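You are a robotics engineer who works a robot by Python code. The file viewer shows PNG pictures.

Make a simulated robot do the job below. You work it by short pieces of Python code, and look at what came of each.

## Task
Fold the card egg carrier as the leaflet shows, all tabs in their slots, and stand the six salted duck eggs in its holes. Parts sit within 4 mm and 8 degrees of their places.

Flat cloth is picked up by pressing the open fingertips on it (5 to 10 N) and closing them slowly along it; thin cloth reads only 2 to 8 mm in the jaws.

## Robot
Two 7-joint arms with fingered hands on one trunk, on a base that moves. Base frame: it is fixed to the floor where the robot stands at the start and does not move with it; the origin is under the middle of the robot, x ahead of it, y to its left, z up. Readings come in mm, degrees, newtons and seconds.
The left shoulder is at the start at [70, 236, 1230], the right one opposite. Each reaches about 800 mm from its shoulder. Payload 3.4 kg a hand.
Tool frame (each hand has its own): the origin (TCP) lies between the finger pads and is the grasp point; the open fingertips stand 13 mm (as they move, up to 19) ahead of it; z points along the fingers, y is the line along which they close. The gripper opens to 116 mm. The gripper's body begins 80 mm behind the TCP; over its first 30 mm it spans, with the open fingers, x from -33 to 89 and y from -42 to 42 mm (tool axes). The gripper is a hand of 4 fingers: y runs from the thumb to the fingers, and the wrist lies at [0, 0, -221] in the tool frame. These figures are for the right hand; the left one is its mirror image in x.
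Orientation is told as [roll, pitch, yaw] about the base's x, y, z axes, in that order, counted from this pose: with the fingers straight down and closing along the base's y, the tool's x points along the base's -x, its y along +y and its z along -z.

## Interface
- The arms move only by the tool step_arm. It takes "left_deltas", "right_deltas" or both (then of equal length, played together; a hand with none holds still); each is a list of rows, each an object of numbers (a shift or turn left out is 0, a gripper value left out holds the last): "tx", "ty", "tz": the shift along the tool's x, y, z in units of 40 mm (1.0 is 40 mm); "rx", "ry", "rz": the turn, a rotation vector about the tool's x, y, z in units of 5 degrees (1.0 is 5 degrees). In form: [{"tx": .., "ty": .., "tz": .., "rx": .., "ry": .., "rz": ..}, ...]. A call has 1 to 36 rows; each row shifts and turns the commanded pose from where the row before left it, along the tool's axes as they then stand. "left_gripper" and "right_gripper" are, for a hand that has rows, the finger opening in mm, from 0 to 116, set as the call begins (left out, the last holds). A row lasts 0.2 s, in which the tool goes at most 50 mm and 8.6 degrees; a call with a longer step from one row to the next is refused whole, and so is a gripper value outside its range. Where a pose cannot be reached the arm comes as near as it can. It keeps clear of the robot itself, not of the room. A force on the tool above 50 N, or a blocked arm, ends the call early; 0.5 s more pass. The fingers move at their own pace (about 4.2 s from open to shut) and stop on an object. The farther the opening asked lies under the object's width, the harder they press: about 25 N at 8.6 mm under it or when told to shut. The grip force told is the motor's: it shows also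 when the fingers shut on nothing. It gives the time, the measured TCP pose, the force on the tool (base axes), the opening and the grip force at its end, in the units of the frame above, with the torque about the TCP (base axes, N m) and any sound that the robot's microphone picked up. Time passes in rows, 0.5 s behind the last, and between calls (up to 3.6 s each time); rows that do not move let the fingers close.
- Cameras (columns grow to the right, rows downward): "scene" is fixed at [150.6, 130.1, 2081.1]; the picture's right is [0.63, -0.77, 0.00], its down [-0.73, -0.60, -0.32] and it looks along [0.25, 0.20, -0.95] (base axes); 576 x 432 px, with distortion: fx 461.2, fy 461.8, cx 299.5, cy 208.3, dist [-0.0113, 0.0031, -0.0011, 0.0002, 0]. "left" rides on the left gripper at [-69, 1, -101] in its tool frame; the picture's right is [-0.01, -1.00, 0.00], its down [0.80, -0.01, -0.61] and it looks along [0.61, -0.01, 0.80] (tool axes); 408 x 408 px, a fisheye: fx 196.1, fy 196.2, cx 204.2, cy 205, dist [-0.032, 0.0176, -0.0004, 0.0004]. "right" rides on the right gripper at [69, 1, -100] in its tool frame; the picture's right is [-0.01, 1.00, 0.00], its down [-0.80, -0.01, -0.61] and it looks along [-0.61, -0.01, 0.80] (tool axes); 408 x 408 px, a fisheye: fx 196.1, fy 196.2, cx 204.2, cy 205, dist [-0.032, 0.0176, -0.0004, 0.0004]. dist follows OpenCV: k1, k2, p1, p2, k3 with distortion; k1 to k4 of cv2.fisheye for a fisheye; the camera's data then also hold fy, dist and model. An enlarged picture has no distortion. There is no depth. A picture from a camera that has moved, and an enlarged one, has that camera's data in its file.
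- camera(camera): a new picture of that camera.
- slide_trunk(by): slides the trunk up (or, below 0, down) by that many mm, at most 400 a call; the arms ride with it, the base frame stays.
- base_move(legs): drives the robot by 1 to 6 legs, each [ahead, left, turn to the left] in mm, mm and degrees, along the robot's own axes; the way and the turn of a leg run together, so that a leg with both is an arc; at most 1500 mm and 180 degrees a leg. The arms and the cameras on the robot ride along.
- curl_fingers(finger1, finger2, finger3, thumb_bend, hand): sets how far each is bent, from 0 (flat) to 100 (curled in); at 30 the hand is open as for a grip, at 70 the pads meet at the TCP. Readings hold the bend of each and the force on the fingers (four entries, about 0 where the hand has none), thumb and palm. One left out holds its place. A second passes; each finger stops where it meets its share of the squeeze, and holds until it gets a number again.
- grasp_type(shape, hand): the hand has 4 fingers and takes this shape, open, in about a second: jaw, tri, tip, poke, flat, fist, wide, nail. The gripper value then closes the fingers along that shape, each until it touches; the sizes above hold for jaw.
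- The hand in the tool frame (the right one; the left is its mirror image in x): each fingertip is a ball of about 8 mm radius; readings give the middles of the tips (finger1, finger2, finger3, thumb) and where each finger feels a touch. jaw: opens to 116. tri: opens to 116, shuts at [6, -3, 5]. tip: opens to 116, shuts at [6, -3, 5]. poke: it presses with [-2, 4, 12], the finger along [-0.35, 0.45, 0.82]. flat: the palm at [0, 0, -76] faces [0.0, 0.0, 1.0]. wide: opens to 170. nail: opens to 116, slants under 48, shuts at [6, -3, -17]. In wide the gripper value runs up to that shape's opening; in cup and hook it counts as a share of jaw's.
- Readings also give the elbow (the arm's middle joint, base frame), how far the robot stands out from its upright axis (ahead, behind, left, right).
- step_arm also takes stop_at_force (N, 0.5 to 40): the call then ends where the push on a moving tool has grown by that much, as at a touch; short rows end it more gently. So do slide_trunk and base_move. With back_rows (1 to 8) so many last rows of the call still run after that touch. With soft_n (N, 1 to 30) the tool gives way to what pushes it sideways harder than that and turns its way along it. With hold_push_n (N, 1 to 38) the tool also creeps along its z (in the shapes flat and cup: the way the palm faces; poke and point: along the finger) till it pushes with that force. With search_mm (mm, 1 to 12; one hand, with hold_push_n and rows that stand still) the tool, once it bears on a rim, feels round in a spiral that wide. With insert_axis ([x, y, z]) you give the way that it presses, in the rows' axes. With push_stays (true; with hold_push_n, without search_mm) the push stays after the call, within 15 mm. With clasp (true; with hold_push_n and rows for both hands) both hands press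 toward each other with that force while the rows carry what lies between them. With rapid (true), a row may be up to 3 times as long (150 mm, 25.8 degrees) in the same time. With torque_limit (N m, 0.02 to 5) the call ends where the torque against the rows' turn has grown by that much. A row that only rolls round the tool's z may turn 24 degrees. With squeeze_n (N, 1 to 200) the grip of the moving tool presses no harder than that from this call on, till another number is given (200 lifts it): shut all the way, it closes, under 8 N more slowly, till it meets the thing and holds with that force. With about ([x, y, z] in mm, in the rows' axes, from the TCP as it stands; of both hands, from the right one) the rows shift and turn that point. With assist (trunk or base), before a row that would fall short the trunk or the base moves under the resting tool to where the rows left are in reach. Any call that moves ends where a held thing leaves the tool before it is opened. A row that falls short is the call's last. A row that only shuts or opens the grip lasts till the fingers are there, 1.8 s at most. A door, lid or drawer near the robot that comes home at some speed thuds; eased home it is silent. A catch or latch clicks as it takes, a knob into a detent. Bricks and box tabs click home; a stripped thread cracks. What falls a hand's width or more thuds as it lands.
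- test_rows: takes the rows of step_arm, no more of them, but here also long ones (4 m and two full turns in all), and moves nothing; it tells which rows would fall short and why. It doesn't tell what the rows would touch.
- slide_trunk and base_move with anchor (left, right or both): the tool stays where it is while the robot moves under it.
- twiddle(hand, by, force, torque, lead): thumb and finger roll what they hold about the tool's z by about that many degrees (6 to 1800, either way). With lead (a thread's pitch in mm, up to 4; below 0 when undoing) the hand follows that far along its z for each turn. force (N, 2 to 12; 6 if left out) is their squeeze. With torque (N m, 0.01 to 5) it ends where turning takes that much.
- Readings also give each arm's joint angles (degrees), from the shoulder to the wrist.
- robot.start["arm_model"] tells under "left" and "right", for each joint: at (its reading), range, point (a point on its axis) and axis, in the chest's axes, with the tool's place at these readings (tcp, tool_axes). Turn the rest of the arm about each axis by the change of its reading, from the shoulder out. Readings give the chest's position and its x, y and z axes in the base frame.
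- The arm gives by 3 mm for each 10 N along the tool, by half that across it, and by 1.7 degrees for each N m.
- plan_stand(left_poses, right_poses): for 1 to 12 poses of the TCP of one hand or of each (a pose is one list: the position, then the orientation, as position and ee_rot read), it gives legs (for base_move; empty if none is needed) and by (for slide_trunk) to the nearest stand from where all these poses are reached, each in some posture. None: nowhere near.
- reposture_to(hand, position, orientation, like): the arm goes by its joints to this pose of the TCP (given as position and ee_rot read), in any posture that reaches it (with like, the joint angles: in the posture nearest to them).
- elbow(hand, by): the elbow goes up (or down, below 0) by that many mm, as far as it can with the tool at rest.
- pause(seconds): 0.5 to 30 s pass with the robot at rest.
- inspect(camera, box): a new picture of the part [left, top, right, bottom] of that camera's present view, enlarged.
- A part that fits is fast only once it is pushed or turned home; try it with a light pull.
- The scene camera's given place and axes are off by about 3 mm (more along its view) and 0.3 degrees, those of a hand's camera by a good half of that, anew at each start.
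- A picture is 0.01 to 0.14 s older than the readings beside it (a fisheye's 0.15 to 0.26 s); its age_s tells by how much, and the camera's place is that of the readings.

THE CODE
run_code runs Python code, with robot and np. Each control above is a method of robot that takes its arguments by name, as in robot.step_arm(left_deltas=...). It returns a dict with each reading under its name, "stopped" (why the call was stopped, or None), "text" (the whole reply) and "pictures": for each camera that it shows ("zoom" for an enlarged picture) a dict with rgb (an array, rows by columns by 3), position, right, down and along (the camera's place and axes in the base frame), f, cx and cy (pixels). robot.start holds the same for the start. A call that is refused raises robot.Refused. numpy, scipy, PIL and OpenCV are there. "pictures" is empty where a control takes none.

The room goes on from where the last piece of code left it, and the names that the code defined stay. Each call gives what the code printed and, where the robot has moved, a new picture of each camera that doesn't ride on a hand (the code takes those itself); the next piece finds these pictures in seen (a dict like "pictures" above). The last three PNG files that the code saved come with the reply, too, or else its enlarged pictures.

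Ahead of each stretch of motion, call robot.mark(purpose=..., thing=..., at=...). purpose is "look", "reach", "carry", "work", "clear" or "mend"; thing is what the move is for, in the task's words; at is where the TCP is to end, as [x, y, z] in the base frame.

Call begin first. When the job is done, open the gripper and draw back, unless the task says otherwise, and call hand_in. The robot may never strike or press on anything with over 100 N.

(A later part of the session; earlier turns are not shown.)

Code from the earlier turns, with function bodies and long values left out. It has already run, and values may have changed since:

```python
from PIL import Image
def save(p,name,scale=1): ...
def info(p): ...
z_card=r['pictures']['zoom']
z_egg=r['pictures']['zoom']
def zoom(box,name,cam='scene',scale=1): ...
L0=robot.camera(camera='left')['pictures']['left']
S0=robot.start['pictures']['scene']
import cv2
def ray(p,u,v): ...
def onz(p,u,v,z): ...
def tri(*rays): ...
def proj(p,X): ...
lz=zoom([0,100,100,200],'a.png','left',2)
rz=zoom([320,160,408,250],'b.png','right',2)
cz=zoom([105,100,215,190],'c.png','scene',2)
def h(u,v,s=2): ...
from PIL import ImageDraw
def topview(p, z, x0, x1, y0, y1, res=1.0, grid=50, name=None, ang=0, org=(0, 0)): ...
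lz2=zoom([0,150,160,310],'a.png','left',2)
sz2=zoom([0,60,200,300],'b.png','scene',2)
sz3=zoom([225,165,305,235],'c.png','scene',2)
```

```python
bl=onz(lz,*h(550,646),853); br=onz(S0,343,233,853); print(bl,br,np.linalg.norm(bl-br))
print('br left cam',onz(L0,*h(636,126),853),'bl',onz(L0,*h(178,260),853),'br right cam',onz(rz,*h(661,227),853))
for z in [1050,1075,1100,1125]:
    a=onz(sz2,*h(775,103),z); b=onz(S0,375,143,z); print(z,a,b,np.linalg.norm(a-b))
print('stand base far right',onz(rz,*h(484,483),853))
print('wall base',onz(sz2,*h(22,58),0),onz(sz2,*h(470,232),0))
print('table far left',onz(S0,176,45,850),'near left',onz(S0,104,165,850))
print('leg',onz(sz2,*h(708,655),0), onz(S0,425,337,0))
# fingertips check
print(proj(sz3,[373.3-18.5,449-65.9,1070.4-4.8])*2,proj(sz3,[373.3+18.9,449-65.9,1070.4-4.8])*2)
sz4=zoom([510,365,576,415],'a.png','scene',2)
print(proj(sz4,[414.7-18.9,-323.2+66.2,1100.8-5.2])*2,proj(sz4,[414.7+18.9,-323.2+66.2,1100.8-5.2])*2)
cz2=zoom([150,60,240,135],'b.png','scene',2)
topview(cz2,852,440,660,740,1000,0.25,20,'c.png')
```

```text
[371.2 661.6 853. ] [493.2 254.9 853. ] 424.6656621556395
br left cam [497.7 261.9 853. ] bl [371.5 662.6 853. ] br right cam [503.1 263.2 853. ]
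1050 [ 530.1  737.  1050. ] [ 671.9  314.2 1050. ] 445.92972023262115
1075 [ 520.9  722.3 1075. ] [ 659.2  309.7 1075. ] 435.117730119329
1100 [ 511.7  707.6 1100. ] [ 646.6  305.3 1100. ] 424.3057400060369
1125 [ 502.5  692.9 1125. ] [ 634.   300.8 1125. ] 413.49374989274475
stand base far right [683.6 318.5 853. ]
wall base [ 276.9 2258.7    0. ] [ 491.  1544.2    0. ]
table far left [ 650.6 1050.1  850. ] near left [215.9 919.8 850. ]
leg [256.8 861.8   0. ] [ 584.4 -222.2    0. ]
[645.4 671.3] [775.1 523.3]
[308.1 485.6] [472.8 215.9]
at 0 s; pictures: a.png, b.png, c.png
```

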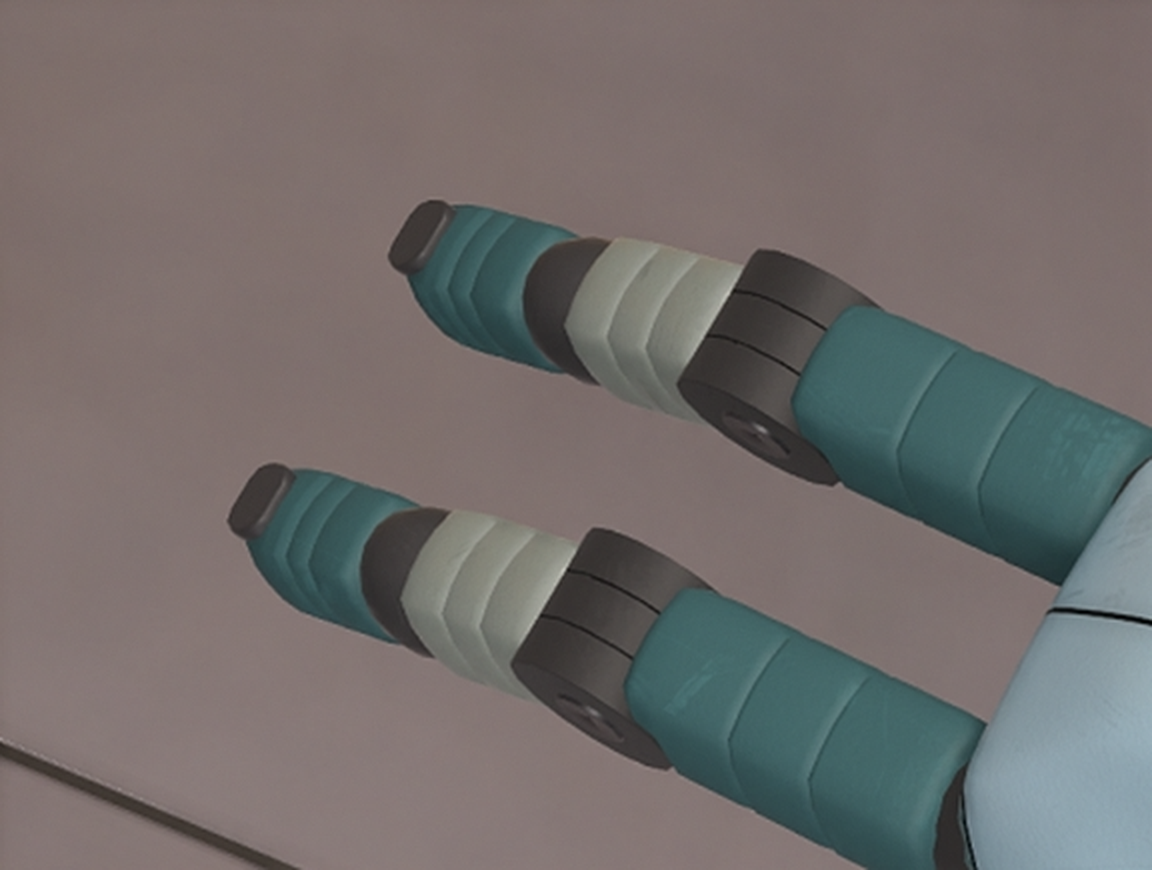

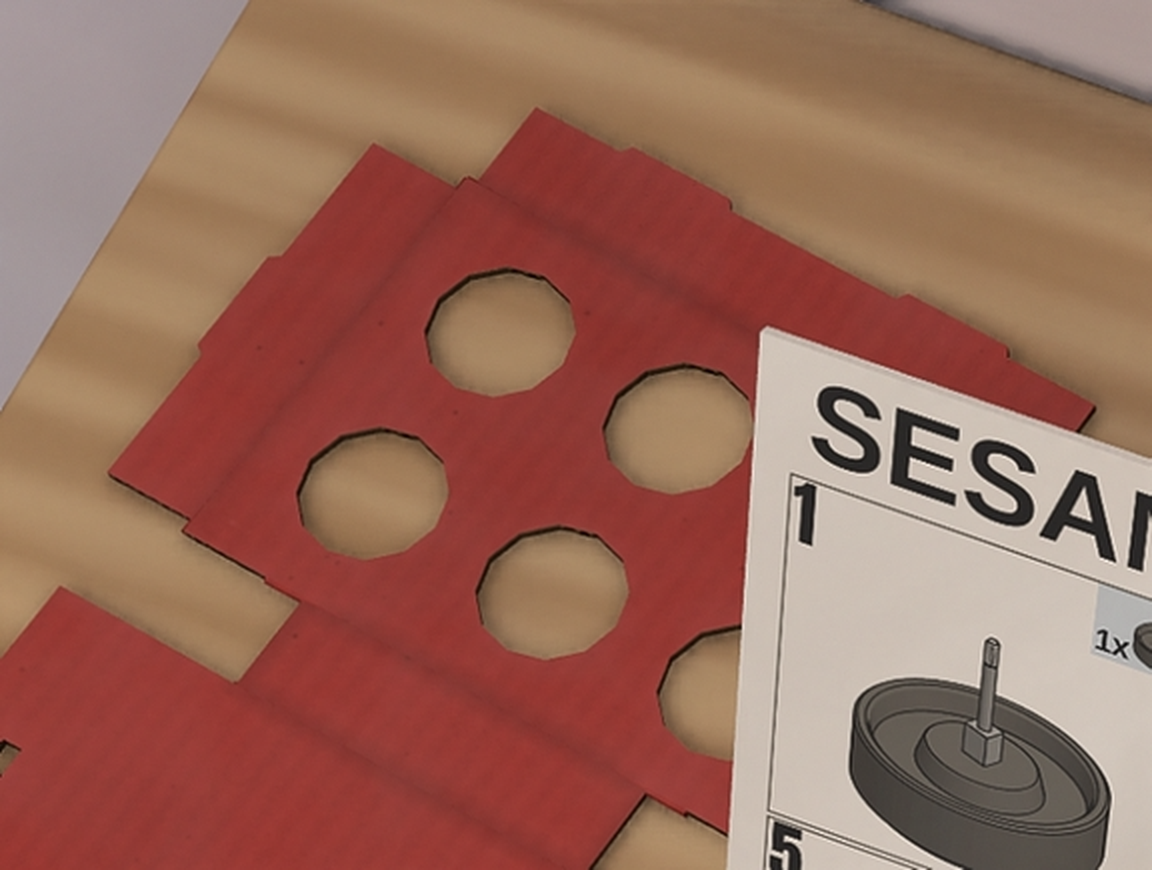

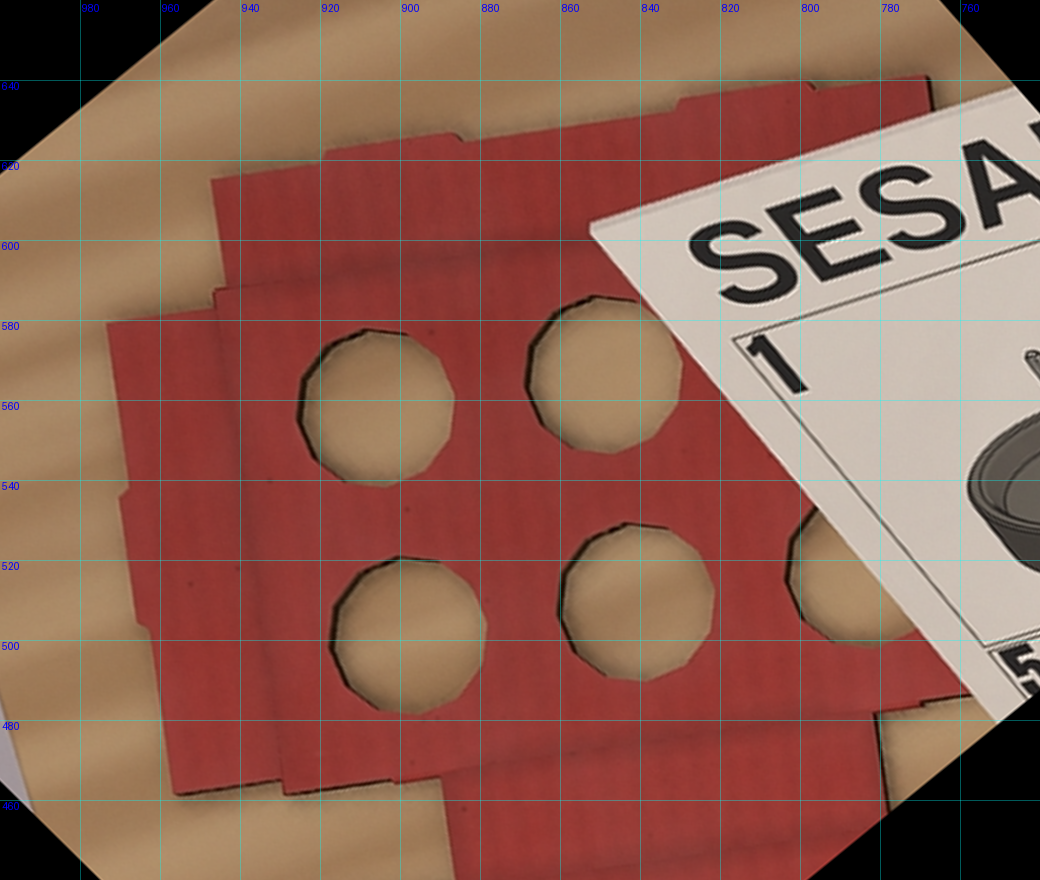

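```python
from scipy.spatial.transform import Rotation as Rot, Slerp
from scipy.optimize import least_squares
ZT=850.0
pts={'nl':(199,460),'nr':(795,806),'fl':(485,103),'w1l':(634,181),'w1r':(922,345),'w2l':(684,116),'w2r':(974,277),
 'sL1':(440,231),'sL2':(454,238),'sL3':(375,334),'sL4':(361,327),'sA1':(361,480),'sA2':(467,539),'sA3':(456,553),'sA4':(350,494),
 'sB1':(598,618),'sB2':(707,679),'sB3':(697,693),'sB4':(588,632),'sR1':(933,512),'sR2':(948,519),'sR3':(873,621),'sR4':(858,613),'deckL':(587,57),'flapL':(525,8)}
P={k:onz(cz,*h(*v),852) for k,v in pts.items()}
pts2={'flapL_n':(108,472),'flapL_f':(374,143),'tabL1':(198,347),'tabL2':(268,258),'deck_fl':(468,177),'top_l':(537,107),'top_r':(1093,404),'tabA1':(634,148),'tabA2':(728,198),'tabB1':(908,294),'tabB2':(1005,346),
 'hFL':(500,332),'hNL':(373,493),'hFM':(678,428),'hNM':(552,592),'deck_nl':(183,530)}
P.update({k:onz(cz2,*h(*v),852) for k,v in pts2.items()})
d=P['nl']-P['nr']; ang=np.degrees(np.arctan2(d[1],d[0]))-90; print(ang,np.linalg.norm(d))
O=(P['w1l']+P['w1r'])/2; print(O)
Rc=Rot.from_euler('z',ang,degrees=True).as_matrix()
for k in P: print(k,(Rc.T@(P[k]-O))[:2])
```

```text
8.52473976261642 222.146160790196
[446.6 831.6 852. ]
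nl [-145.3  112.2]
nr [-145.3 -110. ]
fl [ -0.9 111.5]
w1l [ 0.5 54.9]
w1r [ -0.5 -54.9]
w2l [27.2 55.1]
w2r [ 27.  -55.3]
sL1 [-44.5  96.4]
sL2 [-44.3  91.2]
sL3 [-83.5  92.1]
sL4 [-83.7  97.2]
sA1 [-125.5   65.6]
sA2 [-124.9   26. ]
sA3 [-130.3   26.1]
sA4 [-131.    65.6]
sB1 [-125.8  -23.6]
sB2 [-125.3  -63.5]
sB3 [-130.5  -63.6]
sB4 [-131.1  -23.8]
sR1 [-45.4 -90.2]
sR2 [-45.  -95.5]
sR3 [-84.3 -95.4]
sR4 [-84.5 -90. ]
deckL [28.8 93.8]
flapL [ 33.1 121.1]
flapL_n [ 33.4 121.2]
flapL_f [152.2 120.3]
tabL1 [ 76.4 123.4]
tabL2 [108.2 123.6]
deck_fl [156.3  92.3]
top_l [184.   89.1]
top_r [183.2 -90.6]
tabA1 [186.6  59.2]
tabA2 [186.6  28.5]
tabB1 [186.3 -29.7]
tabB2 [186.1 -60.8]
hFL [121.1  57.1]
hNL [63.9 57.5]
hFM [121.1  -0.3]
hNM [63.6  0. ]
deck_nl [29.3 93.9]
at 0 s; pictures: none, as the robot has not moved
```

```python
R0m=np.diag([-1.,1,-1])
def Rx(a): return Rot.from_euler('x',a,degrees=True).as_matrix()
def Ry(a): return Rot.from_euler('y',a,degrees=True).as_matrix()
def Rz(a): return Rot.from_euler('z',a,degrees=True).as_matrix()
def rpy2R(r): return Rot.from_euler('xyz',r,degrees=True).as_matrix()@R0m
def R2rpy(R): return Rot.from_matrix(R@R0m.T).as_euler('xyz',degrees=True)
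AM=robot.start['arm_model']
def fk(hand,q):
    m=AM[hand]; R=np.eye(3); t=np.zeros(3); pts=[];axs=[]
    for i in range(7):
        p=np.array(m['point'][i]);a=np.array(m['axis'][i]);a=a/np.linalg.norm(a)
        pts.append(R@p+t);axs.append(R@a)
        Ri=Rot.from_rotvec(a*np.radians(q[i]-m['at'][i])).as_matrix()
        t=t+R@(p-Ri@p); R=R@Ri
    return R@np.array(m['tcp'])+t, R@np.array(m['tool_axes']).T, np.array(pts),np.array(axs)
def ik(hand,q,p,R,center=0.0,it=30):
    q=np.array(q,float); rg=np.array(AM[hand]['range']); mid=rg.mean(1); half=(rg[:,1]-rg[:,0])/2
    for k in range(it):
        pp,RR,pts,axs=fk(hand,q)
        e=np.r_[(p-pp)/300,Rot.from_matrix(R@RR.T).as_rotvec()]
        if np.linalg.norm(e)<1e-4 and k>2: break
        J=np.vstack([np.cross(axs,pp-pts).T/300,axs.T])
        Jp=J.T@np.linalg.inv(J@J.T+1e-3*np.eye(6))
        dq=Jp@e
        if k<3: dq+=(np.eye(7)-Jp@J)@(-center*((q-mid)/half)**5)
        dq*=min(1,0.2/np.abs(dq).max())
        q=np.clip(q+np.degrees(dq),rg[:,0],rg[:,1])
    pp,RR,pts,axs=fk(hand,q)
    return q,np.linalg.norm(p-pp),np.degrees(Rot.from_matrix(R@RR.T).magnitude()),pts
last=robot.start
def pose(hand,r=None):
    r=r or last
    return np.array(r[hand+'_position'],float),rpy2R(r[hand+'_ee_rot'])
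CO=O.copy(); CA=ang
def C(u,v,w): return CO+Rz(CA)@np.array([u,v,w],float)
def toC(p): return Rz(CA).T@(np.asarray(p,float)-CO)
def CR(R=np.eye(3)): return Rz(CA)@R@R0m
def dens(poses,mm=40,deg=7.5):
    out=[]
    for (p0,Ra),(p1,Rb) in zip(poses[:-1],poses[1:]):
        rv=Rot.from_matrix(Ra.T@Rb).as_rotvec()
        n=max(1,int(np.ceil(max(np.linalg.norm(p1-p0)/mm,np.degrees(np.linalg.norm(rv))/deg)-1e-6)))
        for i in range(1,n+1): out.append((p0+(p1-p0)*i/n,Ra@Rot.from_rotvec(rv*i/n).as_matrix()))
    return out
def sim(hand,keys,chest,head,q=None,center=0.1):
    q=np.array(last[hand+'_joint angles'] if q is None else q,float); Rh=Rz(head)
    p,R,_,_=fk(hand,q); cur=(chest+Rh@p,Rh@Rot.from_matrix(R).as_matrix())
    for name,p,R in keys:
        worst=0;m6=999
        for pp,RR in dens([cur,(p,R)]):
            q,e,ea,pts=ik(hand,q,Rh.T@(pp-chest),Rh.T@RR,center); worst=max(worst,e+ea); m6=min(m6,abs(q[5]))
        cur=(p,R)
        print(f'{name:8s}',np.round(q),'err %.1f'%worst,'min|j6| %.0f'%m6,'elbow',np.round(toC(chest+Rh@pts[3])),'wrist',np.round(toC(chest+Rh@pts[5])))
    return q
def plan_all(u,v,hd,z):
    chest=C(u,v,0);chest[2]=z; print('stance',chest,CA+hd)
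    keys=[('pinch',C(121,28,-9),CR())]
    for th in (30,60,95): keys.append((f'lift{th}',C(*(Ry(-th)@[121,28,-9])),CR(Ry(-th*0.9))))
    keys+=[('up',C(-30,0,215),CR()),('flapR',C(19,-45,135),CR(Rz(8))),('flapL',C(19,45,135),CR(Rz(-8))),('top0',C(0,30,165),CR(Rz(90))),('top45',C(-10,30,165),CR(Ry(-45)@Rz(90))),('top90',C(-15,30,156),CR(Ry(-90)@Rz(90))),
      ('side',C(-14,90,120),CR(Rx(-70)@Rz(-90))),('side2',C(-90,90,50),CR(Ry(-70)@Rx(-70)@Rz(-90))),('press',C(-90,0,45),CR())]
    sim('left',keys,chest,CA+hd)
    sim('right',[('hold',C(-95,-75,13),CR(Rx(25)))],chest,CA+hd)
plan_all(-480,60,-25,1231)
plan_all(-470,-40,-10,1231)
```

```text
stance [ -37.   819.8 1231. ] -16.47526023738358
pinch    [ 51.  27. -52.  65.  52. -89. 141.] err 0.0 min|j6| 89 elbow [-86. 250. 233.] wrist [121.  28. 212.]
lift30   [ 42.  37. -52. 100.  29. -90. 160.] err 0.0 min|j6| 89 elbow [-105.  309.  218.] wrist [  9.  28. 250.]
lift60   [ 25.  35. -51. 121. -11. -95. 165.] err 0.0 min|j6| 92 elbow [-156.  324.  173.] wrist [-111.   28.  230.]
lift95   [  0.  27. -54. 120. -69. -85. 172.] err 0.0 min|j6| 85 elbow [-260.  330.  125.] wrist [-222.   28.  139.]
up       [  45.  -23.    6.  112.  -77. -115.   74.] err 264.0 min|j6| 84 elbow [-183.   67.  221.] wrist [-13.  54. 474.]
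flapR    [  37.  -23.    4.   92.  -32. -115.  117.] err 209.1 min|j6| 115 elbow [-206.   76.  194.] wrist [ 34. -22. 355.]
flapL    [  34.  -23.   15.  107.  -47. -115.   78.] err 118.6 min|j6| 115 elbow [-212.   85.  183.] wrist [ 31.  77. 367.]
top0     [  37.  -23.   12.  111.  -56. -115.  172.] err 173.8 min|j6| 115 elbow [-203.   79.  193.] wrist [ 14.  74. 406.]
top45    [-12. -23. -24. 136. -57. -84. 172.] err 135.6 min|j6| 84 elbow [-390.  149.  132.] wrist [-166.   33.  303.]
top90    [-24.   4. -35. 124. -93. -57. 172.] err 84.2 min|j6| 35 elbow [-401.  284.  120.] wrist [-236.   30.  156.]
side     [ -50.  143.  -16.  114. -112.  -62.  172.] err 161.6 min|j6| 27 elbow [-83. 322. 498.] wrist [ -3. 292. 206.]
side2    [-66. 122.   0. 122. -96. -73. 171.] err 144.5 min|j6| 67 elbow [-90. 394. 413.] wrist [-99. 269. 135.]
press    [-66. 147.  46. 117.  93. -53. 172.] err 212.7 min|j6| 53 elbow [-57. 268. 460.] wrist [-68.  16. 288.]
hold     [-66. 147.  49.  98. 127. -33. -62.] err 210.1 min|j6| 33 elbow [-367. -398.  460.] wrist [-116. -292.  325.]
stance [ -12.3  722.4 1231. ] -1.47526023738358
pinch    [ 56.  19. -58.  57.  53. -87. 130.] err 0.0 min|j6| 87 elbow [-125.  206.  243.] wrist [121.  28. 212.]
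lift30   [ 47.  35. -58.  98.  33. -84. 151.] err 0.0 min|j6| 84 elbow [-158.  282.  227.] wrist [  9.  28. 250.]
lift60   [ 28.  39. -55. 122.  -5. -84. 161.] err 0.0 min|j6| 84 elbow [-215.  311.  187.] wrist [-111.   28.  230.]
lift95   [ -5.  33. -51. 125. -67. -69. 172.] err 0.4 min|j6| 69 elbow [-341.  309.  137.] wrist [-222.   28.  139.]
up       [  43.  -23.    1.  111.  -77. -115.   62.] err 272.8 min|j6| 70 elbow [-190.   42.  216.] wrist [-23.  53. 471.]
flapR    [  34.  -23.   -3.   92.  -28. -115.  109.] err 218.1 min|j6| 115 elbow [-219.   45.  188.] wrist [ 29. -21. 352.]
flapL    [  33.  -23.   11.  104.  -43. -115.   70.] err 113.2 min|j6| 115 elbow [-220.   52.  182.] wrist [ 25.  78. 362.]
top0     [  36.  -23.    8.  109.  -53. -115.  163.] err 172.6 min|j6| 115 elbow [-212.   49.  190.] wrist [  6.  76. 401.]
top45    [-13. -23. -23. 140. -42. -85. 172.] err 117.5 min|j6| 85 elbow [-411.   70.  132.] wrist [-168.   32.  312.]
top90    [-48. -23. -18. 130.  -8.   5. 154.] err 44.1 min|j6| 5 elbow [-544.   96.  191.] wrist [-249.   41.  143.]
side     [ 29.  77. -54. 101. -26.  53. 168.] err 0.0 min|j6| 6 elbow [-263.  428.  314.] wrist [-14. 298. 196.]
side2    [ -4.  79. -52. 109.  20.  43.  40.] err 0.0 min|j6| 36 elbow [-304.  439.  305.] wrist [-161.  298.   76.]
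press    [ -1. -23. -13. 119. 151. 115. -82.] err 58.0 min|j6| 26 elbow [-357.   65.  130.] wrist [-89.   5. 262.]
hold     [-66. 147.  47. 110. 104. -25. -26.] err 173.2 min|j6| 25 elbow [-243. -454.  460.] wrist [ -73. -257.  300.]
at 0 s; pictures: none, as the robot has not moved
```

```python
def ik(hand,q,p,R,center=0.0,it=40):
    q=np.array(q,float); rg=np.array(AM[hand]['range']); mid=rg.mean(1); half=(rg[:,1]-rg[:,0])/2
    for k in range(it):
        pp,RR,pts,axs=fk(hand,q)
        e=np.r_[(p-pp)/300,Rot.from_matrix(R@RR.T).as_rotvec()]
        if np.linalg.norm(e)<3e-4 and k>2: break
        J0=np.vstack([np.cross(axs,pp-pts).T/300,axs.T]); w=np.ones(7)
        for tr in range(4):
            J=J0*w
            Jp=J.T@np.linalg.inv(J@J.T+1e-3*np.eye(6))
            dq=Jp@e
            if k<3: dq+=w*((np.eye(7)-Jp@J)@(-center*w*((q-mid)/half)**7))
            bad=((q>=rg[:,1]-1e-6)&(dq>0))|((q<=rg[:,0]+1e-6)&(dq<0))
            if not bad.any(): break
            w[bad]=0
        dq*=min(1,0.2/(np.abs(dq).max()+1e-9))
        q=np.clip(q+np.degrees(dq),rg[:,0],rg[:,1])
    pp,RR,pts,axs=fk(hand,q)
    return q,np.linalg.norm(p-pp),np.degrees(Rot.from_matrix(R@RR.T).magnitude()),pts
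def plan_all(u,v,hd,z,c=0.05):
    chest=C(u,v,0);chest[2]=z; print('stance',chest,CA+hd)
    keys=[('pinch',C(121,28,-9),CR())]
    for th in (30,60,95): keys.append((f'lift{th}',C(*(Ry(-th)@[121,28,-9])),CR(Ry(-th*0.9))))
    keys+=[('up',C(-30,0,215),CR()),('flapR',C(19,-45,135),CR(Rz(8))),('flapL',C(19,45,135),CR(Rz(-8))),('top0',C(0,30,165),CR(Rz(-90))),('top45',C(-10,30,165),CR(Ry(-45)@Rz(-90))),('top90',C(-15,30,156),CR(Ry(-90)@Rz(-90))),
      ('side',C(-14,90,120),CR(Rx(-70)@Rz(-90))),('side2',C(-90,90,50),CR(Ry(-70)@Rx(-70)@Rz(-90))),('press',C(-90,0,45),CR(Rz(-90)))]
    sim('left',keys,chest,CA+hd,center=c)
    sim('right',[('hold',C(-95,-75,13),CR(Rx(25)))],chest,CA+hd,center=c)
plan_all(-460,60,-20,1380)
plan_all(-440,-60,-10,1380)
plan_all(-400,-180,0,1380)
```

```text
stance [ -17.2  822.8 1380. ] -11.47526023738358
pinch    [ 51.   0. -50.  17.  42. -63. 124.] err 7.0 min|j6| 63 elbow [-112.  162.  371.] wrist [114.  30. 215.]
lift30   [ 32.  23. -57.  78.  14. -70. 159.] err 0.0 min|j6| 67 elbow [-143.  284.  316.] wrist [  9.  28. 250.]
lift60   [ 12.  22. -53.  96. -30. -73. 171.] err 0.1 min|j6| 72 elbow [-220.  309.  276.] wrist [-111.   28.  230.]
lift95   [ -28.  -11.  -22.  100. -100.  -39.  172.] err 65.3 min|j6| 36 elbow [-431.  233.  280.] wrist [-211.   41.  192.]
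up       [  10.  -23.  -12.  106.  -23. -115.  115.] err 52.2 min|j6| 39 elbow [-287.  129.  288.] wrist [-39.   3. 412.]
flapR    [  23.  -22.   -7.   79.  -17. -105.  129.] err 7.2 min|j6| 105 elbow [-234.  118.  306.] wrist [ 19. -45. 356.]
flapL    [  15.   -9.   -8.   95.   -7. -111.  109.] err 0.0 min|j6| 107 elbow [-241.  182.  275.] wrist [ 19.  45. 356.]
top0     [  22.   11.  -28.  100.   22. -114.   53.] err 0.0 min|j6| 112 elbow [-183.  252.  287.] wrist [ -0.  30. 386.]
top45    [  9.  24. -53. 119. -22. -93.  73.] err 0.0 min|j6| 93 elbow [-231.  324.  275.] wrist [-167.   30.  322.]
top90    [  7.  21. -71.  92. -77. -88. 106.] err 0.0 min|j6| 86 elbow [-253.  314.  266.] wrist [-236.   30.  156.]
side     [ 12.  62. -55.  89. -23.  40. 148.] err 0.0 min|j6| 4 elbow [-191.  458.  385.] wrist [-14. 298. 196.]
side2    [-23.  33. -23.  80. -23.  47.  52.] err 0.0 min|j6| 33 elbow [-330.  413.  302.] wrist [-161.  298.   76.]
press    [ 21.  20. -56.  95.  29. -91.  74.] err 0.0 min|j6| 4 elbow [-186.  288.  287.] wrist [-90.   0. 266.]
hold     [-66. 147.  27. 119. 119. -15. -63.] err 190.0 min|j6| 15 elbow [-312. -392.  601.] wrist [-187. -253.  361.]
stance [  20.3  707.  1380. ] -1.47526023738358
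pinch    [ 44.   9. -50.  34.  41. -68. 119.] err 0.1 min|j6| 68 elbow [-127.  144.  346.] wrist [121.  28. 212.]
lift30   [ 26.  29. -53.  87.  16. -67. 148.] err 0.1 min|j6| 67 elbow [-189.  251.  312.] wrist [  9.  28. 250.]
lift60   [  6.  33. -51. 106. -27. -63. 168.] err 0.1 min|j6| 63 elbow [-267.  283.  291.] wrist [-111.   28.  230.]
lift95   [-39.   5. -19. 108. -87. -30. 172.] err 84.7 min|j6| 20 elbow [-478.  201.  299.] wrist [-244.   57.  168.]
up       [   1.  -23.   -9.  118.  -26. -115.   97.] err 40.1 min|j6| 32 elbow [-319.   45.  279.] wrist [-47.   0. 409.]
flapR    [  13.  -22.   -6.   92.  -20. -108.  113.] err 14.2 min|j6| 108 elbow [-265.   43.  289.] wrist [ 19. -45. 356.]
flapL    [  10.   -8.   -3.  102.   -8. -112.   93.] err 0.0 min|j6| 110 elbow [-266.  107.  267.] wrist [ 19.  45. 356.]
top0     [  18.   20.  -28.  109.   29. -113.   45.] err 0.1 min|j6| 113 elbow [-214.  224.  288.] wrist [ -0.  30. 386.]
top45    [ -3.  36. -45. 130. -18. -81.  66.] err 0.0 min|j6| 81 elbow [-301.  303.  295.] wrist [-167.   30.  321.]
top90    [ -9.  32. -58. 103. -88. -71. 111.] err 0.0 min|j6| 68 elbow [-334.  288.  285.] wrist [-236.   30.  156.]
side     [  5.  56. -36.  80. -41.  62. 155.] err 0.0 min|j6| 6 elbow [-258.  368.  365.] wrist [-14. 298. 196.]
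side2    [-21.  35. -14.  71. -36.  64.  62.] err 0.0 min|j6| 53 elbow [-361.  318.  305.] wrist [-161.  298.   76.]
press    [ 47.  40. -92. 107.  49. -73.  84.] err 0.0 min|j6| 1 elbow [-140.  281.  373.] wrist [-90.   0. 266.]
hold     [-66. 147.  32. 128.  82. -17. -13.] err 207.8 min|j6| 13 elbow [-215. -478.  603.] wrist [-149. -285.  377.]
stance [  77.7  594.3 1380. ] 8.52473976261642
pinch    [ 39.  16. -50.  46.  41. -71. 111.] err 0.0 min|j6| 71 elbow [-147.  110.  333.] wrist [121.  28. 212.]
lift30   [ 20.  36. -48.  92.  21. -61. 135.] err 0.0 min|j6| 61 elbow [-233.  201.  317.] wrist [  9.  28. 250.]
lift60   [ -5.  42. -39. 112. -23. -47. 159.] err 0.0 min|j6| 47 elbow [-330.  224.  311.] wrist [-111.   28.  230.]
lift95   [-38. -22.  11. 103. -49.  29. 123.] err 0.1 min|j6| 8 elbow [-465.  -42.  309.] wrist [-222.   28.  139.]
up       [  23.   38.  -35.  124.   49. -114.  142.] err 0.0 min|j6| 6 elbow [-223.  211.  329.] wrist [-30.  -0. 436.]
flapR    [  27.   27.  -45.  103.   39. -102.  145.] err 0.0 min|j6| 102 elbow [-199.  163.  313.] wrist [ 19. -45. 356.]
flapL    [ 25.  43. -41. 107.  48. -96. 123.] err 0.0 min|j6| 96 elbow [-224.  229.  344.] wrist [ 19.  45. 356.]
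top0     [ 38.  52. -57. 114.  59. -92.  52.] err 0.0 min|j6| 92 elbow [-204.  256.  390.] wrist [ -0.  30. 386.]
top45    [ 15.  67. -66. 137.  -8. -67.  84.] err 0.0 min|j6| 67 elbow [-286.  297.  406.] wrist [-167.   30.  322.]
top90    [  1.  53. -75. 108. -84. -75. 124.] err 0.0 min|j6| 66 elbow [-320.  257.  341.] wrist [-236.   30.  156.]
side     [ 10.  49. -26.  64. -54.  85. 153.] err 4.3 min|j6| 11 elbow [-275.  254.  346.] wrist [-14. 298. 196.]
side2    [-11.  36. -10.  54. -47.  86.  65.] err 0.0 min|j6| 77 elbow [-346.  211.  302.] wrist [-161.  298.   76.]
press    [ -21.    2.    4.  115. -164.   93.  172.] err 53.2 min|j6| 15 elbow [-404.   69.  263.] wrist [-100.   86.  256.]
hold     [-66. 147.  34. 135.  50. -19.  30.] err 243.5 min|j6| 17 elbow [-105. -552.  604.] wrist [-110. -337.  388.]
at 0 s; pictures: none, as the robot has not moved
```

```python
def rep(r,hands=('left','right')):
    global last
    last=r
    print('t',r['time_s'],'stopped:',r['stopped'])
    for hnd in hands:
        if hnd+'_position' not in r: continue
        p,R=pose(hnd,r)
        print(hnd,'C',toC(p),'base',p,'rpyC',R2rpy(Rz(-CA)@R),'F_C',Rz(-CA)@np.array(r[hnd+'_contact_force']),'M',r[hnd+'_moment'],'grip',r[hnd+'_grip_width'],r[hnd+'_grip_force'],'ff',r[hnd+'_finger forces'],'q',r[hnd+'_joint angles'])
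    known=set(robot.start.keys())
    for k in r:
        if k not in known: print('  *',k,r[k])
robot.mark(purpose='reach',thing='card egg carrier',at=[float(x) for x in C(121,28.6,0)])
r=robot.slide_trunk(by=120); rep(r)
r=robot.base_move(legs=[[32,680,0]]); rep(r); print(r['text'])
```

```text
t 2.1 stopped: None
left C [-129.4 -368.4  338.7] base [ 373.2  448.1 1190.7] rpyC [-0.1  0.1 -8.4] F_C [-0.7  0.2  1. ] M [0.01, 0.01, 0.02] grip 115.8 0.2 ff [0.0, 0.0, 0.1, 0.0, 0.0, 0.1] q [1.8, 74.3, 19.6, 111.2, 82.2, -115.3, 107.0]
right C [ -202.2 -1137.5   369.5] base [ 415.2 -323.3 1221.5] rpyC [-0.1  0.1 -8.6] F_C [-0.2  0.  -0.5] M [-0.02, 0.01, 0.0] grip 115.7 0.1 ff [0.0, 0.1, 0.1, 0.0, 0.0, 0.0] q [-28.1, 114.2, 35.6, 113.3, 111.5, -86.3, -54.4]
t 6.6 stopped: None
left C [ -6.9 287.6 339.1] base [ 397.1 1115.  1191.1] rpyC [-0.1  0.  -7.9] F_C [-0.1 -0.3 -0.4] M [-0.01, -0.01, 0.01] grip 115.8 0.0 ff [0.0, 0.1, 0.0, 0.0, 0.0, 0.1] q [1.9, 74.4, 19.6, 111.2, 82.2, -115.3, 107.0]
right C [ -72.6 -485.1  369.8] base [ 446.7  341.1 1221.8] rpyC [-0.1  0.1 -8. ] F_C [-0.3  0.9 -0.1] M [-0.03, 0.0, -0.01] grip 115.7 0.0 ff [0.0, 0.0, 0.1, 0.1, 0.0, 0.0] q [-28.1, 114.3, 35.6, 113.2, 111.6, -86.4, -54.4]
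time_s: 6.6
left_position: [397.1, 1115.0, 1191.1]
left_ee_rot: [-0.1, 0.0, 0.6]
left_contact_force: [-0.1, -0.3, -0.4]
left_moment: [-0.01, -0.01, 0.01]
left_grip_width: 115.8
left_grip_force: 0.0
left_shape: jaw
left_bend: [30.0, 30.0, 30.0, 30.0]
left_finger forces: [0.0, 0.1, 0.0, 0.0, 0.0, 0.1]
left_fingertips: [[-19.5, 65.8, 4.8], [19.2, 66.0, 5.2], [18.5, -65.9, 4.8], [-18.9, -65.9, 4.8]]
left_joint angles: [1.9, 74.4, 19.6, 111.2, 82.2, -115.3, 107.0]
left_elbow: [123.7, 1161.0, 1284.2]
right_position: [446.7, 341.1, 1221.8]
right_ee_rot: [-0.1, 0.1, 0.5]
right_contact_force: [-0.4, 0.9, -0.1]
right_moment: [-0.03, 0.0, -0.01]
right_grip_width: 115.7
right_grip_force: 0.0
right_shape: jaw
right_bend: [30.0, 30.0, 30.0, 30.0]
right_finger forces: [0.0, 0.0, 0.1, 0.1, 0.0, 0.0]
right_fingertips: [[18.9, 66.2, 5.2], [-18.7, 66.0, 5.1], [-19.2, -66.2, 5.0], [19.2, -65.9, 5.1]]
right_joint angles: [-28.1, 114.3, 35.6, 113.2, 111.6, -86.4, -54.4]
right_elbow: [183.4, 185.0, 1450.3]
trunk travel left (down, up): [-857.0, 83.0]
robot x, y, heading: [28.4, 658.7, 0.7]
stands out: [469.0, 263.0, 569.0, 552.0]
chest position: [32.5, 662.0, 1350.6]
chest axes: [[0.9999, 0.0104, -0.002], [-0.0104, 0.9999, -0.0009], [0.002, 0.0009, 1.0]]
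at 7 s; pictures: scene
```

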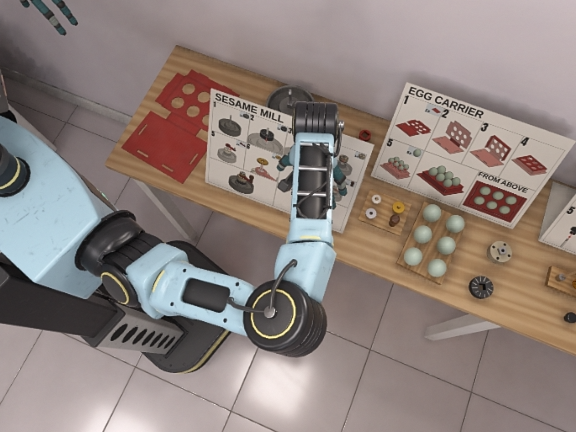

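```python
def rows_from(start,poses):
    p,R=start; rows=[]
    for p1,R1 in poses:
        t=R.T@(p1-p)/40; rv=np.degrees(Rot.from_matrix(R.T@R1).as_rotvec())/5
        rows.append({k:float(round(x,5)) for k,x in zip(('tx','ty','tz','rx','ry','rz'),np.r_[t,rv])})
        p,R=p1,R1
    return rows
def path(hand,keys,mm=40,deg=7.5,start=None):
    s=start or pose(hand)
    return rows_from(s,dens([s]+list(keys),mm,deg))
L1=robot.camera(camera='left')['pictures']['left']; save(L1,'a.png',2)
R1=robot.camera(camera='right')['pictures']['right']; save(R1,'b.png',2)
lrows=path('left',[(C(50,150,240),CR(Rz(-95))),(C(110,28.6,110),CR(Rz(-180)))])
t=robot.test_rows(left_deltas=lrows); print(len(lrows),t)
rrows=path('right',[(C(-130,-200,250),CR(Rx(15))),(C(-95,-80,50),CR(Rx(25)))])
t=robot.test_rows(right_deltas=rrows); print(len(rrows),t)
```

```text
24 {'stopped': None, 'text': 'every row is in reach\nleft fingertips at the last pose, as now bent (base frame): [[541.0, 806.0, 956.0], [578.0, 812.0, 956.0], [559.0, 943.0, 957.0], [521.0, 937.0, 957.0]]', 'every row is in reach': '', 'left fingertips at the last pose, as now bent (base frame)': [[541.0, 806.0, 956.0], [578.0, 812.0, 956.0], [559.0, 943.0, 957.0], [521.0, 937.0, 957.0]], 'pictures': {}}
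14 {'stopped': None, 'text': 'right hand would fall short: row 9, 10, 11, 12, 13, 14 (row 9: joint 1, 2 at its end (1 is at the shoulder); short by 12.0 mm and 0.0 degrees; another posture of the arm reaches the last pose; with assist the robot looks for a place from which the rows are in reach)\nright fingertips at the last pose, as now bent (base frame): [[335.0, 797.0, 925.0], [373.0, 802.0, 925.0], [391.0, 684.0, 870.0], [353.0, 678.0, 870.0]]', 'right hand would fall short': 'row 9, 10, 11, 12, 13, 14 (row 9: joint 1, 2 at its end (1 is at the shoulder); short by 12.0 mm and 0.0 degrees; another posture of the arm reaches the last pose; with assist the robot looks for a place from which the rows are in reach)', 'right fingertips at the last pose, as now bent (base frame)': [[335.0, 797.0, 925.0], [373.0, 802.0, 925.0], [391.0, 684.0, 870.0], [353.0, 678.0, 870.0]], 'pictures': {}}
at 7 s; pictures: scene, a.png, b.png
```

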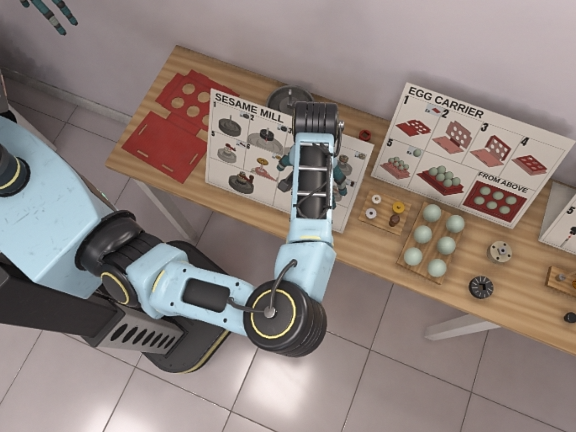

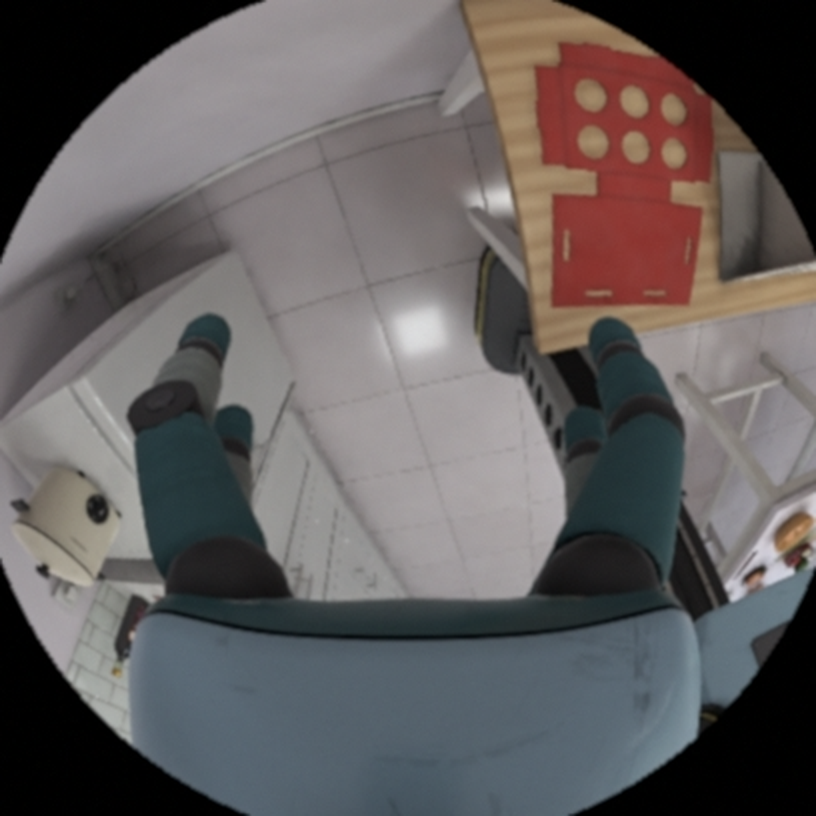

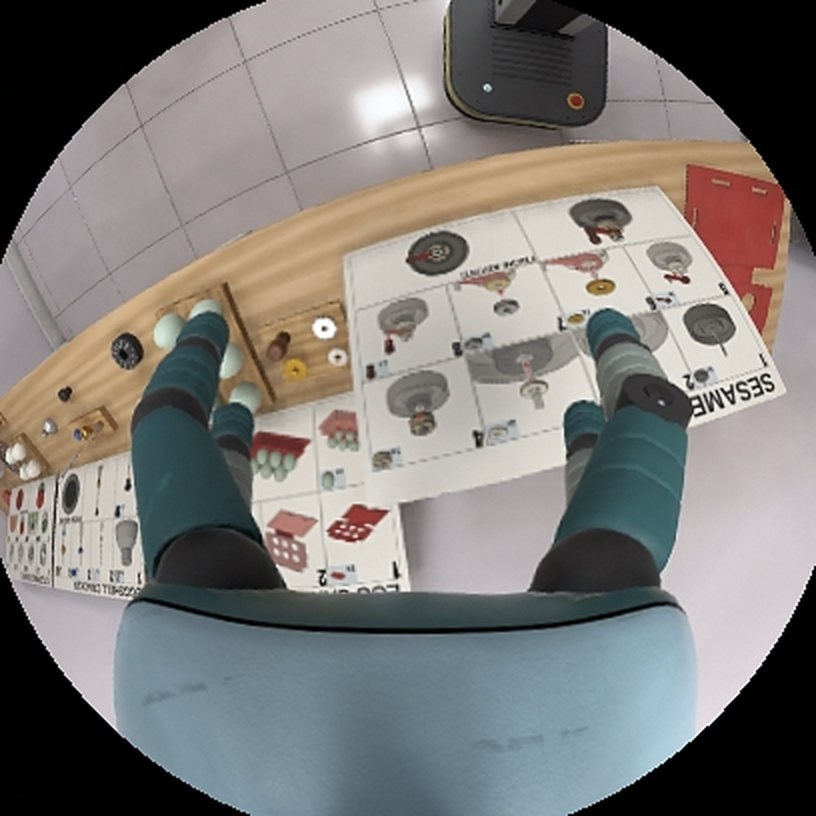

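```python
lz3=zoom([262,15,365,160],'a.png','left',2.5); print(info(lz3))
rz3=zoom([325,70,400,205],'b.png','right',2.5); print(info(rz3))
```

```text
{'position': array([ 467. , 1115.9, 1290.6]), 'right': array([ 0., -1.,  0.]), 'down': array([-0.8, -0. ,  0.6]), 'along': array([-0.6, -0. , -0.8]), 'f': 214.5, 'cx': -52.1, 'cy': 459.7, 'age_s': 0.238}
{'position': array([ 379.4,  342.2, 1321.3]), 'right': array([-0.,  1., -0.]), 'down': array([0.8, 0. , 0.6]), 'along': array([ 0.6, -0. , -0.8]), 'f': 190.2, 'cx': -0.2, 'cy': 407.8, 'age_s': 0.252}
at 7 s; pictures: a.png, b.png
```

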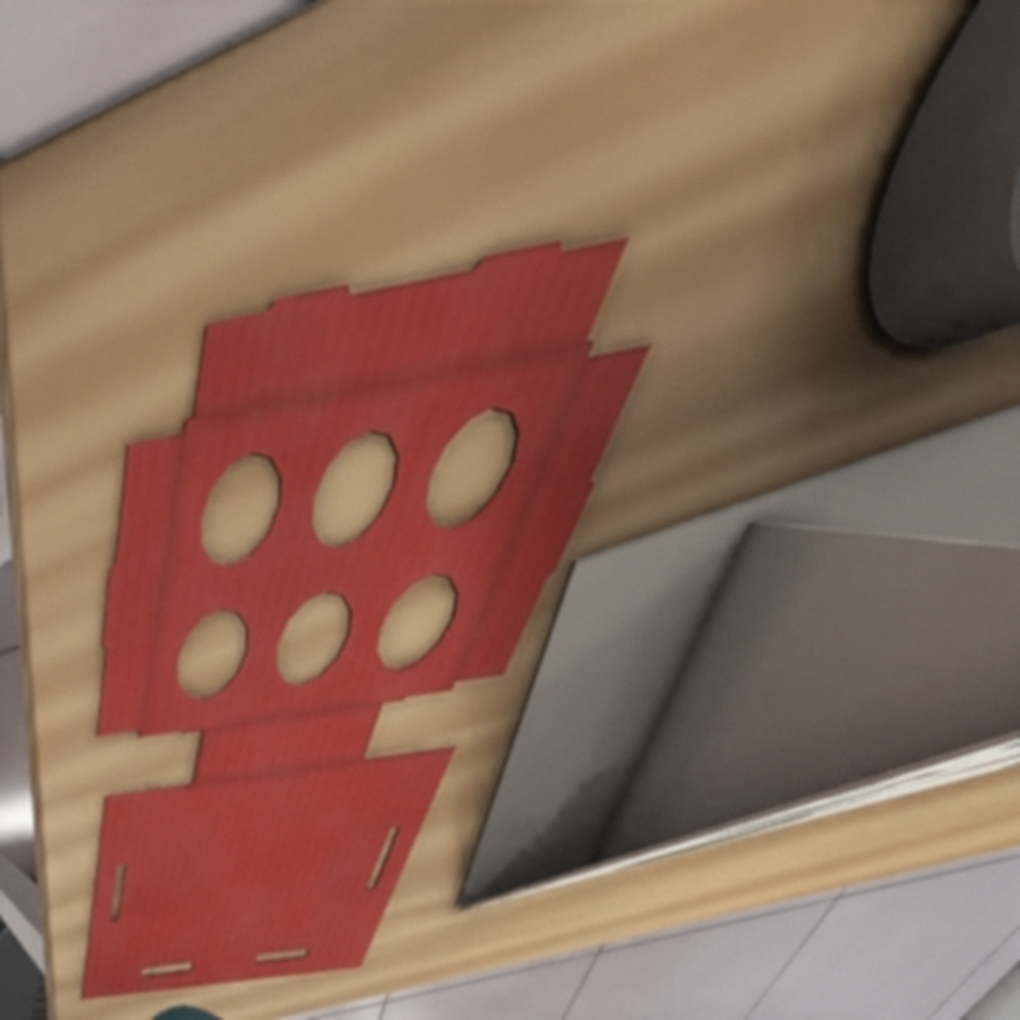

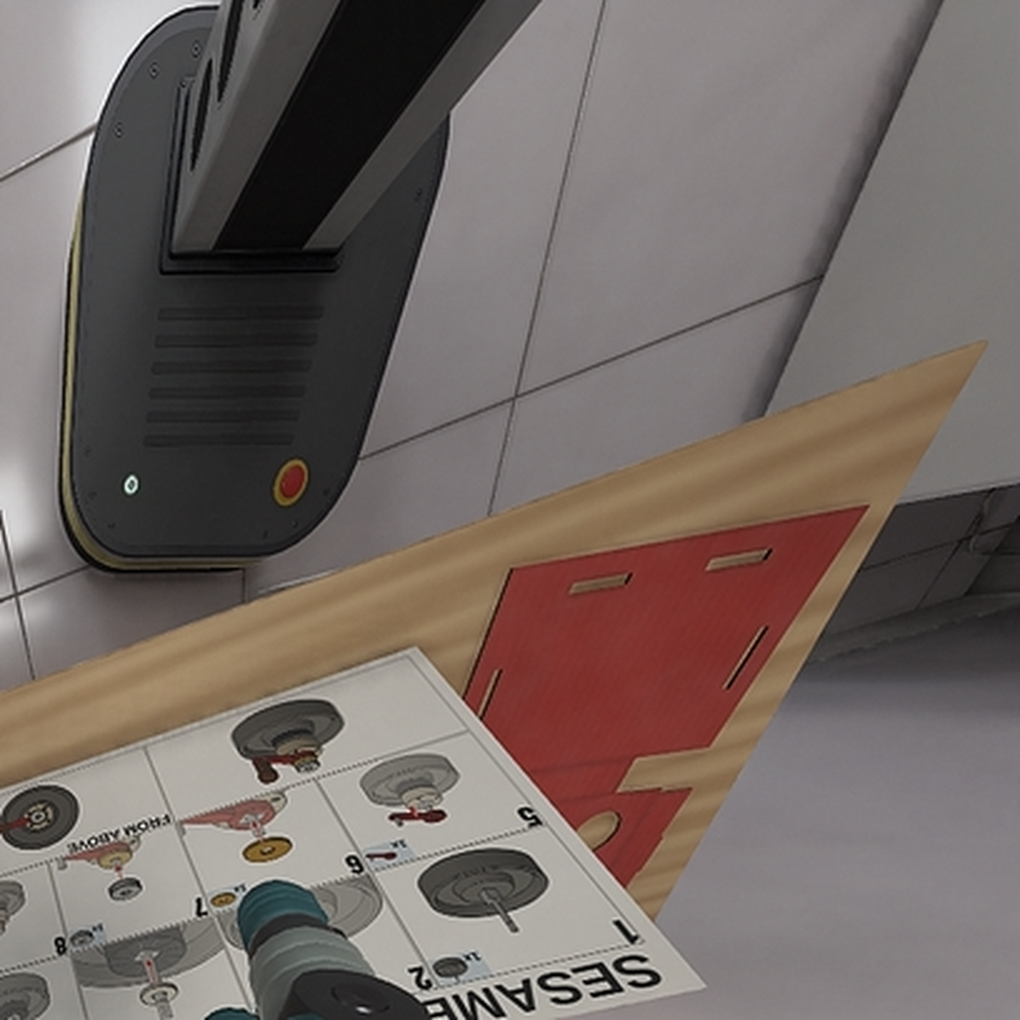

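```python
obs={'nl':[(lz,h(278,736)),(lz3,h(83,997,2.5)),(rz3,h(868,505,2.5))],
     'nr':[(lz,h(515,702)),(lz3,h(361,965,2.5)),(rz3,h(512,568,2.5))],
     'fl':[(lz,h(62,530)),(lz3,h(106,797,2.5)),(rz3,h(710,747,2.5))]}
for k,o in obs.items():
    X,e=tri(*[ray(p,*uv) for p,uv in o]); print(k,X,np.array(e),'scene',P[k], X-P[k])
for z in (852,856,860):
  print(z)
  for k,uv in {'nl':(83,997),'nr':(361,965),'fl':(106,797),'hFL':(241,508),'hFM':(355,488),'hNL':(212,654),'top_l':(207,324),'top_r':(627,239)}.items():
    print('  ',k,onz(lz3,*h(*uv,2.5),z)-P[k])
print('stand top',tri(ray(rz3,*h(705,987,2.5)),ray(sz2,*h(775,103))))
def chest_of(r=None):
    r=r or last
    return np.array(r['chest position']),np.array(r['chest axes']).T
def postures(hand,p,R,n=60,seed=0):
    c,A=chest_of(); rng=np.random.default_rng(seed); rg=np.array(AM[hand]['range']); out=[]
    for i in range(n):
        q,e,ea,pts=ik(hand,rng.uniform(rg[:,0],rg[:,1]),A.T@(p-c),Rot.from_matrix(A.T@R).as_matrix(),0,80)
        if e<0.5 and ea<0.3:
            out.append((np.min(np.minimum(q-rg[:,0],rg[:,1]-q)),q,toC(c+A@pts[3])))
    out.sort(key=lambda x:-x[0]); return out
for m,q,e in postures('right',C(-95,-75,13),CR(Rx(25)))[:14]: print(round(m),np.round(q),np.round(e))
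```

```text
nl [296.4 931.5 852.3] [1.5 1.  1.1] scene [286.2 921.  852. ] [10.2 10.5  0.3]
nr [327.5 710.4 851.1] [0.7 0.6 0.3] scene [319.2 701.3 852. ] [ 8.4  9.1 -0.9]
fl [439.2 952.8 852. ] [0.2 0.5 0.5] scene [429.2 941.7 852. ] [10.1 11.   0. ]
852
   nl [11.1 10.6  0. ]
   nr [ 9.3 10.1  0. ]
   fl [ 9.6 11.   0. ]
   hFL [11.7 11.4  0. ]
   hFM [11.4 10.7  0. ]
   hNL [10.7 11.5  0. ]
   top_l [10.8 11.7  0. ]
   top_r [10.5  9.8  0. ]
856
   nl [12.7 12.3  4. ]
   nr [10.6 13.8  4. ]
   fl [ 9.8 12.5  4. ]
   hFL [10.8 13.2  4. ]
   hFM [10.4 13.   4. ]
   hNL [10.3 13.4  4. ]
   top_l [ 9.3 13.1  4. ]
   top_r [ 8.9 12.9  4. ]
860
   nl [14.2 14.   8. ]
   nr [11.8 17.5  8. ]
   fl [10.1 14.   8. ]
   hFL [ 9.9 15.   8. ]
   hFM [ 9.4 15.4  8. ]
   hNL [ 9.9 15.3  8. ]
   top_l [ 7.9 14.5  8. ]
   top_r [ 7.2 15.9  8. ]
stand top (array([ 506.9,  694.7, 1121.3]), [2.9388338223129855, 2.9388338223130854])
34 [ 19.  11. -60.  88.  39. -70. -44.] [-301. -391.  246.]
33 [ 17.  10. -57.  88.  37. -72. -46.] [-308. -385.  242.]
24 [  35.   17.  -79.   88. -129.   59.  148.] [-248. -423.  282.]
22 [  38.   17.  -82.   88. -127.   58.  150.] [-240. -426.  288.]
20 [  16.    9.  -56.   88. -144.   72.  133.] [-311. -382.  241.]
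17 [  13.    6.  -51.   88. -147.   75.  130.] [-324. -368.  235.]
15 [  78.    4. -132.   88.   80.  -23.   -8.] [-139. -386.  423.]
15 [  51.   17.  -98.   88. -119.   48.  157.] [-202. -431.  326.]
14 [  10.    4.  -48.   88. -150.   76.  127.] [-333. -358.  232.]
13 [ -1. -10. -31.  88.  14. -82. -68.] [-374. -291.  231.]
8 [ -4. -15. -26.  88.   9. -83. -73.] [-382. -270.  236.]
1 [  88.   -7. -146.   88.   93.   -9.   -4.] [-128. -337.  465.]
1 [  88.   -7. -146.   88.   93.   -9.   -5.] [-127. -336.  466.]
0 [  -0.   -8.  -33.   88. -164.   82.  114.] [-369. -301.  230.]
at 7 s; pictures: none, as the robot has not moved
```

```python
CO=O+np.array([10.2,10.5,0]); CA=ang-0.1
cp=np.array(S0['position']); a=(O-cp)/np.linalg.norm(O-cp); b=(CO-cp)/np.linalg.norm(CO-cp)
SFIX=Rot.from_rotvec(np.cross(a,b)).as_matrix(); SOFF=np.zeros(3)
def fix(p):
    q=dict(p)
    for k in ('right','down','along'): q[k]=SFIX@np.array(p[k])
    q['position']=np.array(p['position'])+SOFF
    return q
X,e=tri(ray(rz3,*h(705,987,2.5)),ray(fix(sz2),*h(775,103))); print('stand top',X,e,toC(X)); ST=X
X,e=tri(ray(rz3,*h(415,646,2.5)),ray(lz,*h(550,646)),ray(lz3,*h(459,908,2.5))); print('stand foot',X,e,toC(X)); SB=X
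print('top right',tri(ray(R1,*h(371,508)),ray(fix(S0),375,143)))
TA=16.7; TN=Rz(TA)@[1,0,0]; TL=Rz(TA)@[0,1,0]
print((ST-SB)@TN,(ST-SB)@TL)
def dstand(p):
    e1=(ST-SB); L=np.linalg.norm(e1); e1=e1/L; d=np.asarray(p)-SB
    a=np.clip(d@e1,0,L); b=np.clip(-(d@TL),0,425)
    return np.linalg.norm(d-a*e1+b*TL)
c,A=chest_of()
tp,tR=C(-125,-85,130),CR(Rx(25))
ps=postures('right',tp,tR)
for m,q,e in ps[:6]: print(round(m),np.round(q),np.round(e))
q1=[q for m,q,e in ps if q[5]<0][0]; q0=np.array(last['right_joint angles'])
for s in np.linspace(0,1,11):
    p,R,pts,_=fk('right',q0+(q1-q0)*s); p=c+A@p; R=A@R; pts=pts@A.T+c
    tips=[p+R@np.array([x,y,5]) for x in(-19,19) for y in (-66,66)]
    print(round(s,1),toC(p),'tips %.0f wrist %.0f elbow %.0f'%(min(dstand(t) for t in tips),dstand(pts[5]),dstand(pts[3])))
```

```text
stand top [ 515.2  707.9 1114.1] [0.3361634010851324, 0.3361634010850818] [  38.1 -141.3  262.1]
stand foot [372.  661.9 852.9] [0.4336296425724062, 0.8780450905250716, 1.136787685147463] [-110.2 -165.8    0.9]
top right (array([ 651.2,  309.4, 1106.5]), [0.5210691926858676, 0.5210691926859371])
150.33606642266477 2.8995184897880777
30 [ 26.  16. -61. 110.  44. -85. -29.] [-287. -428.  263.]
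24 [  22.   13.  -57.  110. -139.   89.  148.] [-302. -414.  252.]
19 [ 10.   4. -46. 110.  30. -96. -43.] [-342. -369.  233.]
18 [  15.    8.  -50.  110. -146.   94.  142.] [-327. -388.  239.]
11 [  -3.  -12.  -34.  110.   11. -103.  -61.] [-393. -288.  234.]
7 [  50.   23.  -83.  110. -121.   69.  165.] [-221. -468.  332.]
0.0 [ -83.5 -493.5  369.9] tips 169 wrist 371 elbow 576
0.1 [ -97.8 -538.   333.7] tips 161 wrist 351 elbow 580
0.2 [-114.3 -559.8  286.9] tips 150 wrist 325 elbow 577
0.3 [-127.5 -556.9  234.5] tips 132 wrist 295 elbow 563
0.4 [-134.1 -529.8  182.9] tips 108 wrist 264 elbow 540
0.5 [-133.7 -481.1  138.4] tips 81 wrist 232 elbow 507
0.6 [-127.8 -415.1  106.3] tips 54 wrist 199 elbow 469
0.7 [-120.1 -337.1   89.6] tips 35 wrist 172 elbow 428
0.8 [-114.5 -252.7   89.3] tips 26 wrist 157 elbow 387
0.9 [-115.1 -167.1  103.8] tips 41 wrist 158 elbow 348
1.0 [-125.  -85.  130.] tips 47 wrist 179 elbow 315
at 7 s; pictures: none, as the robot has not moved
```

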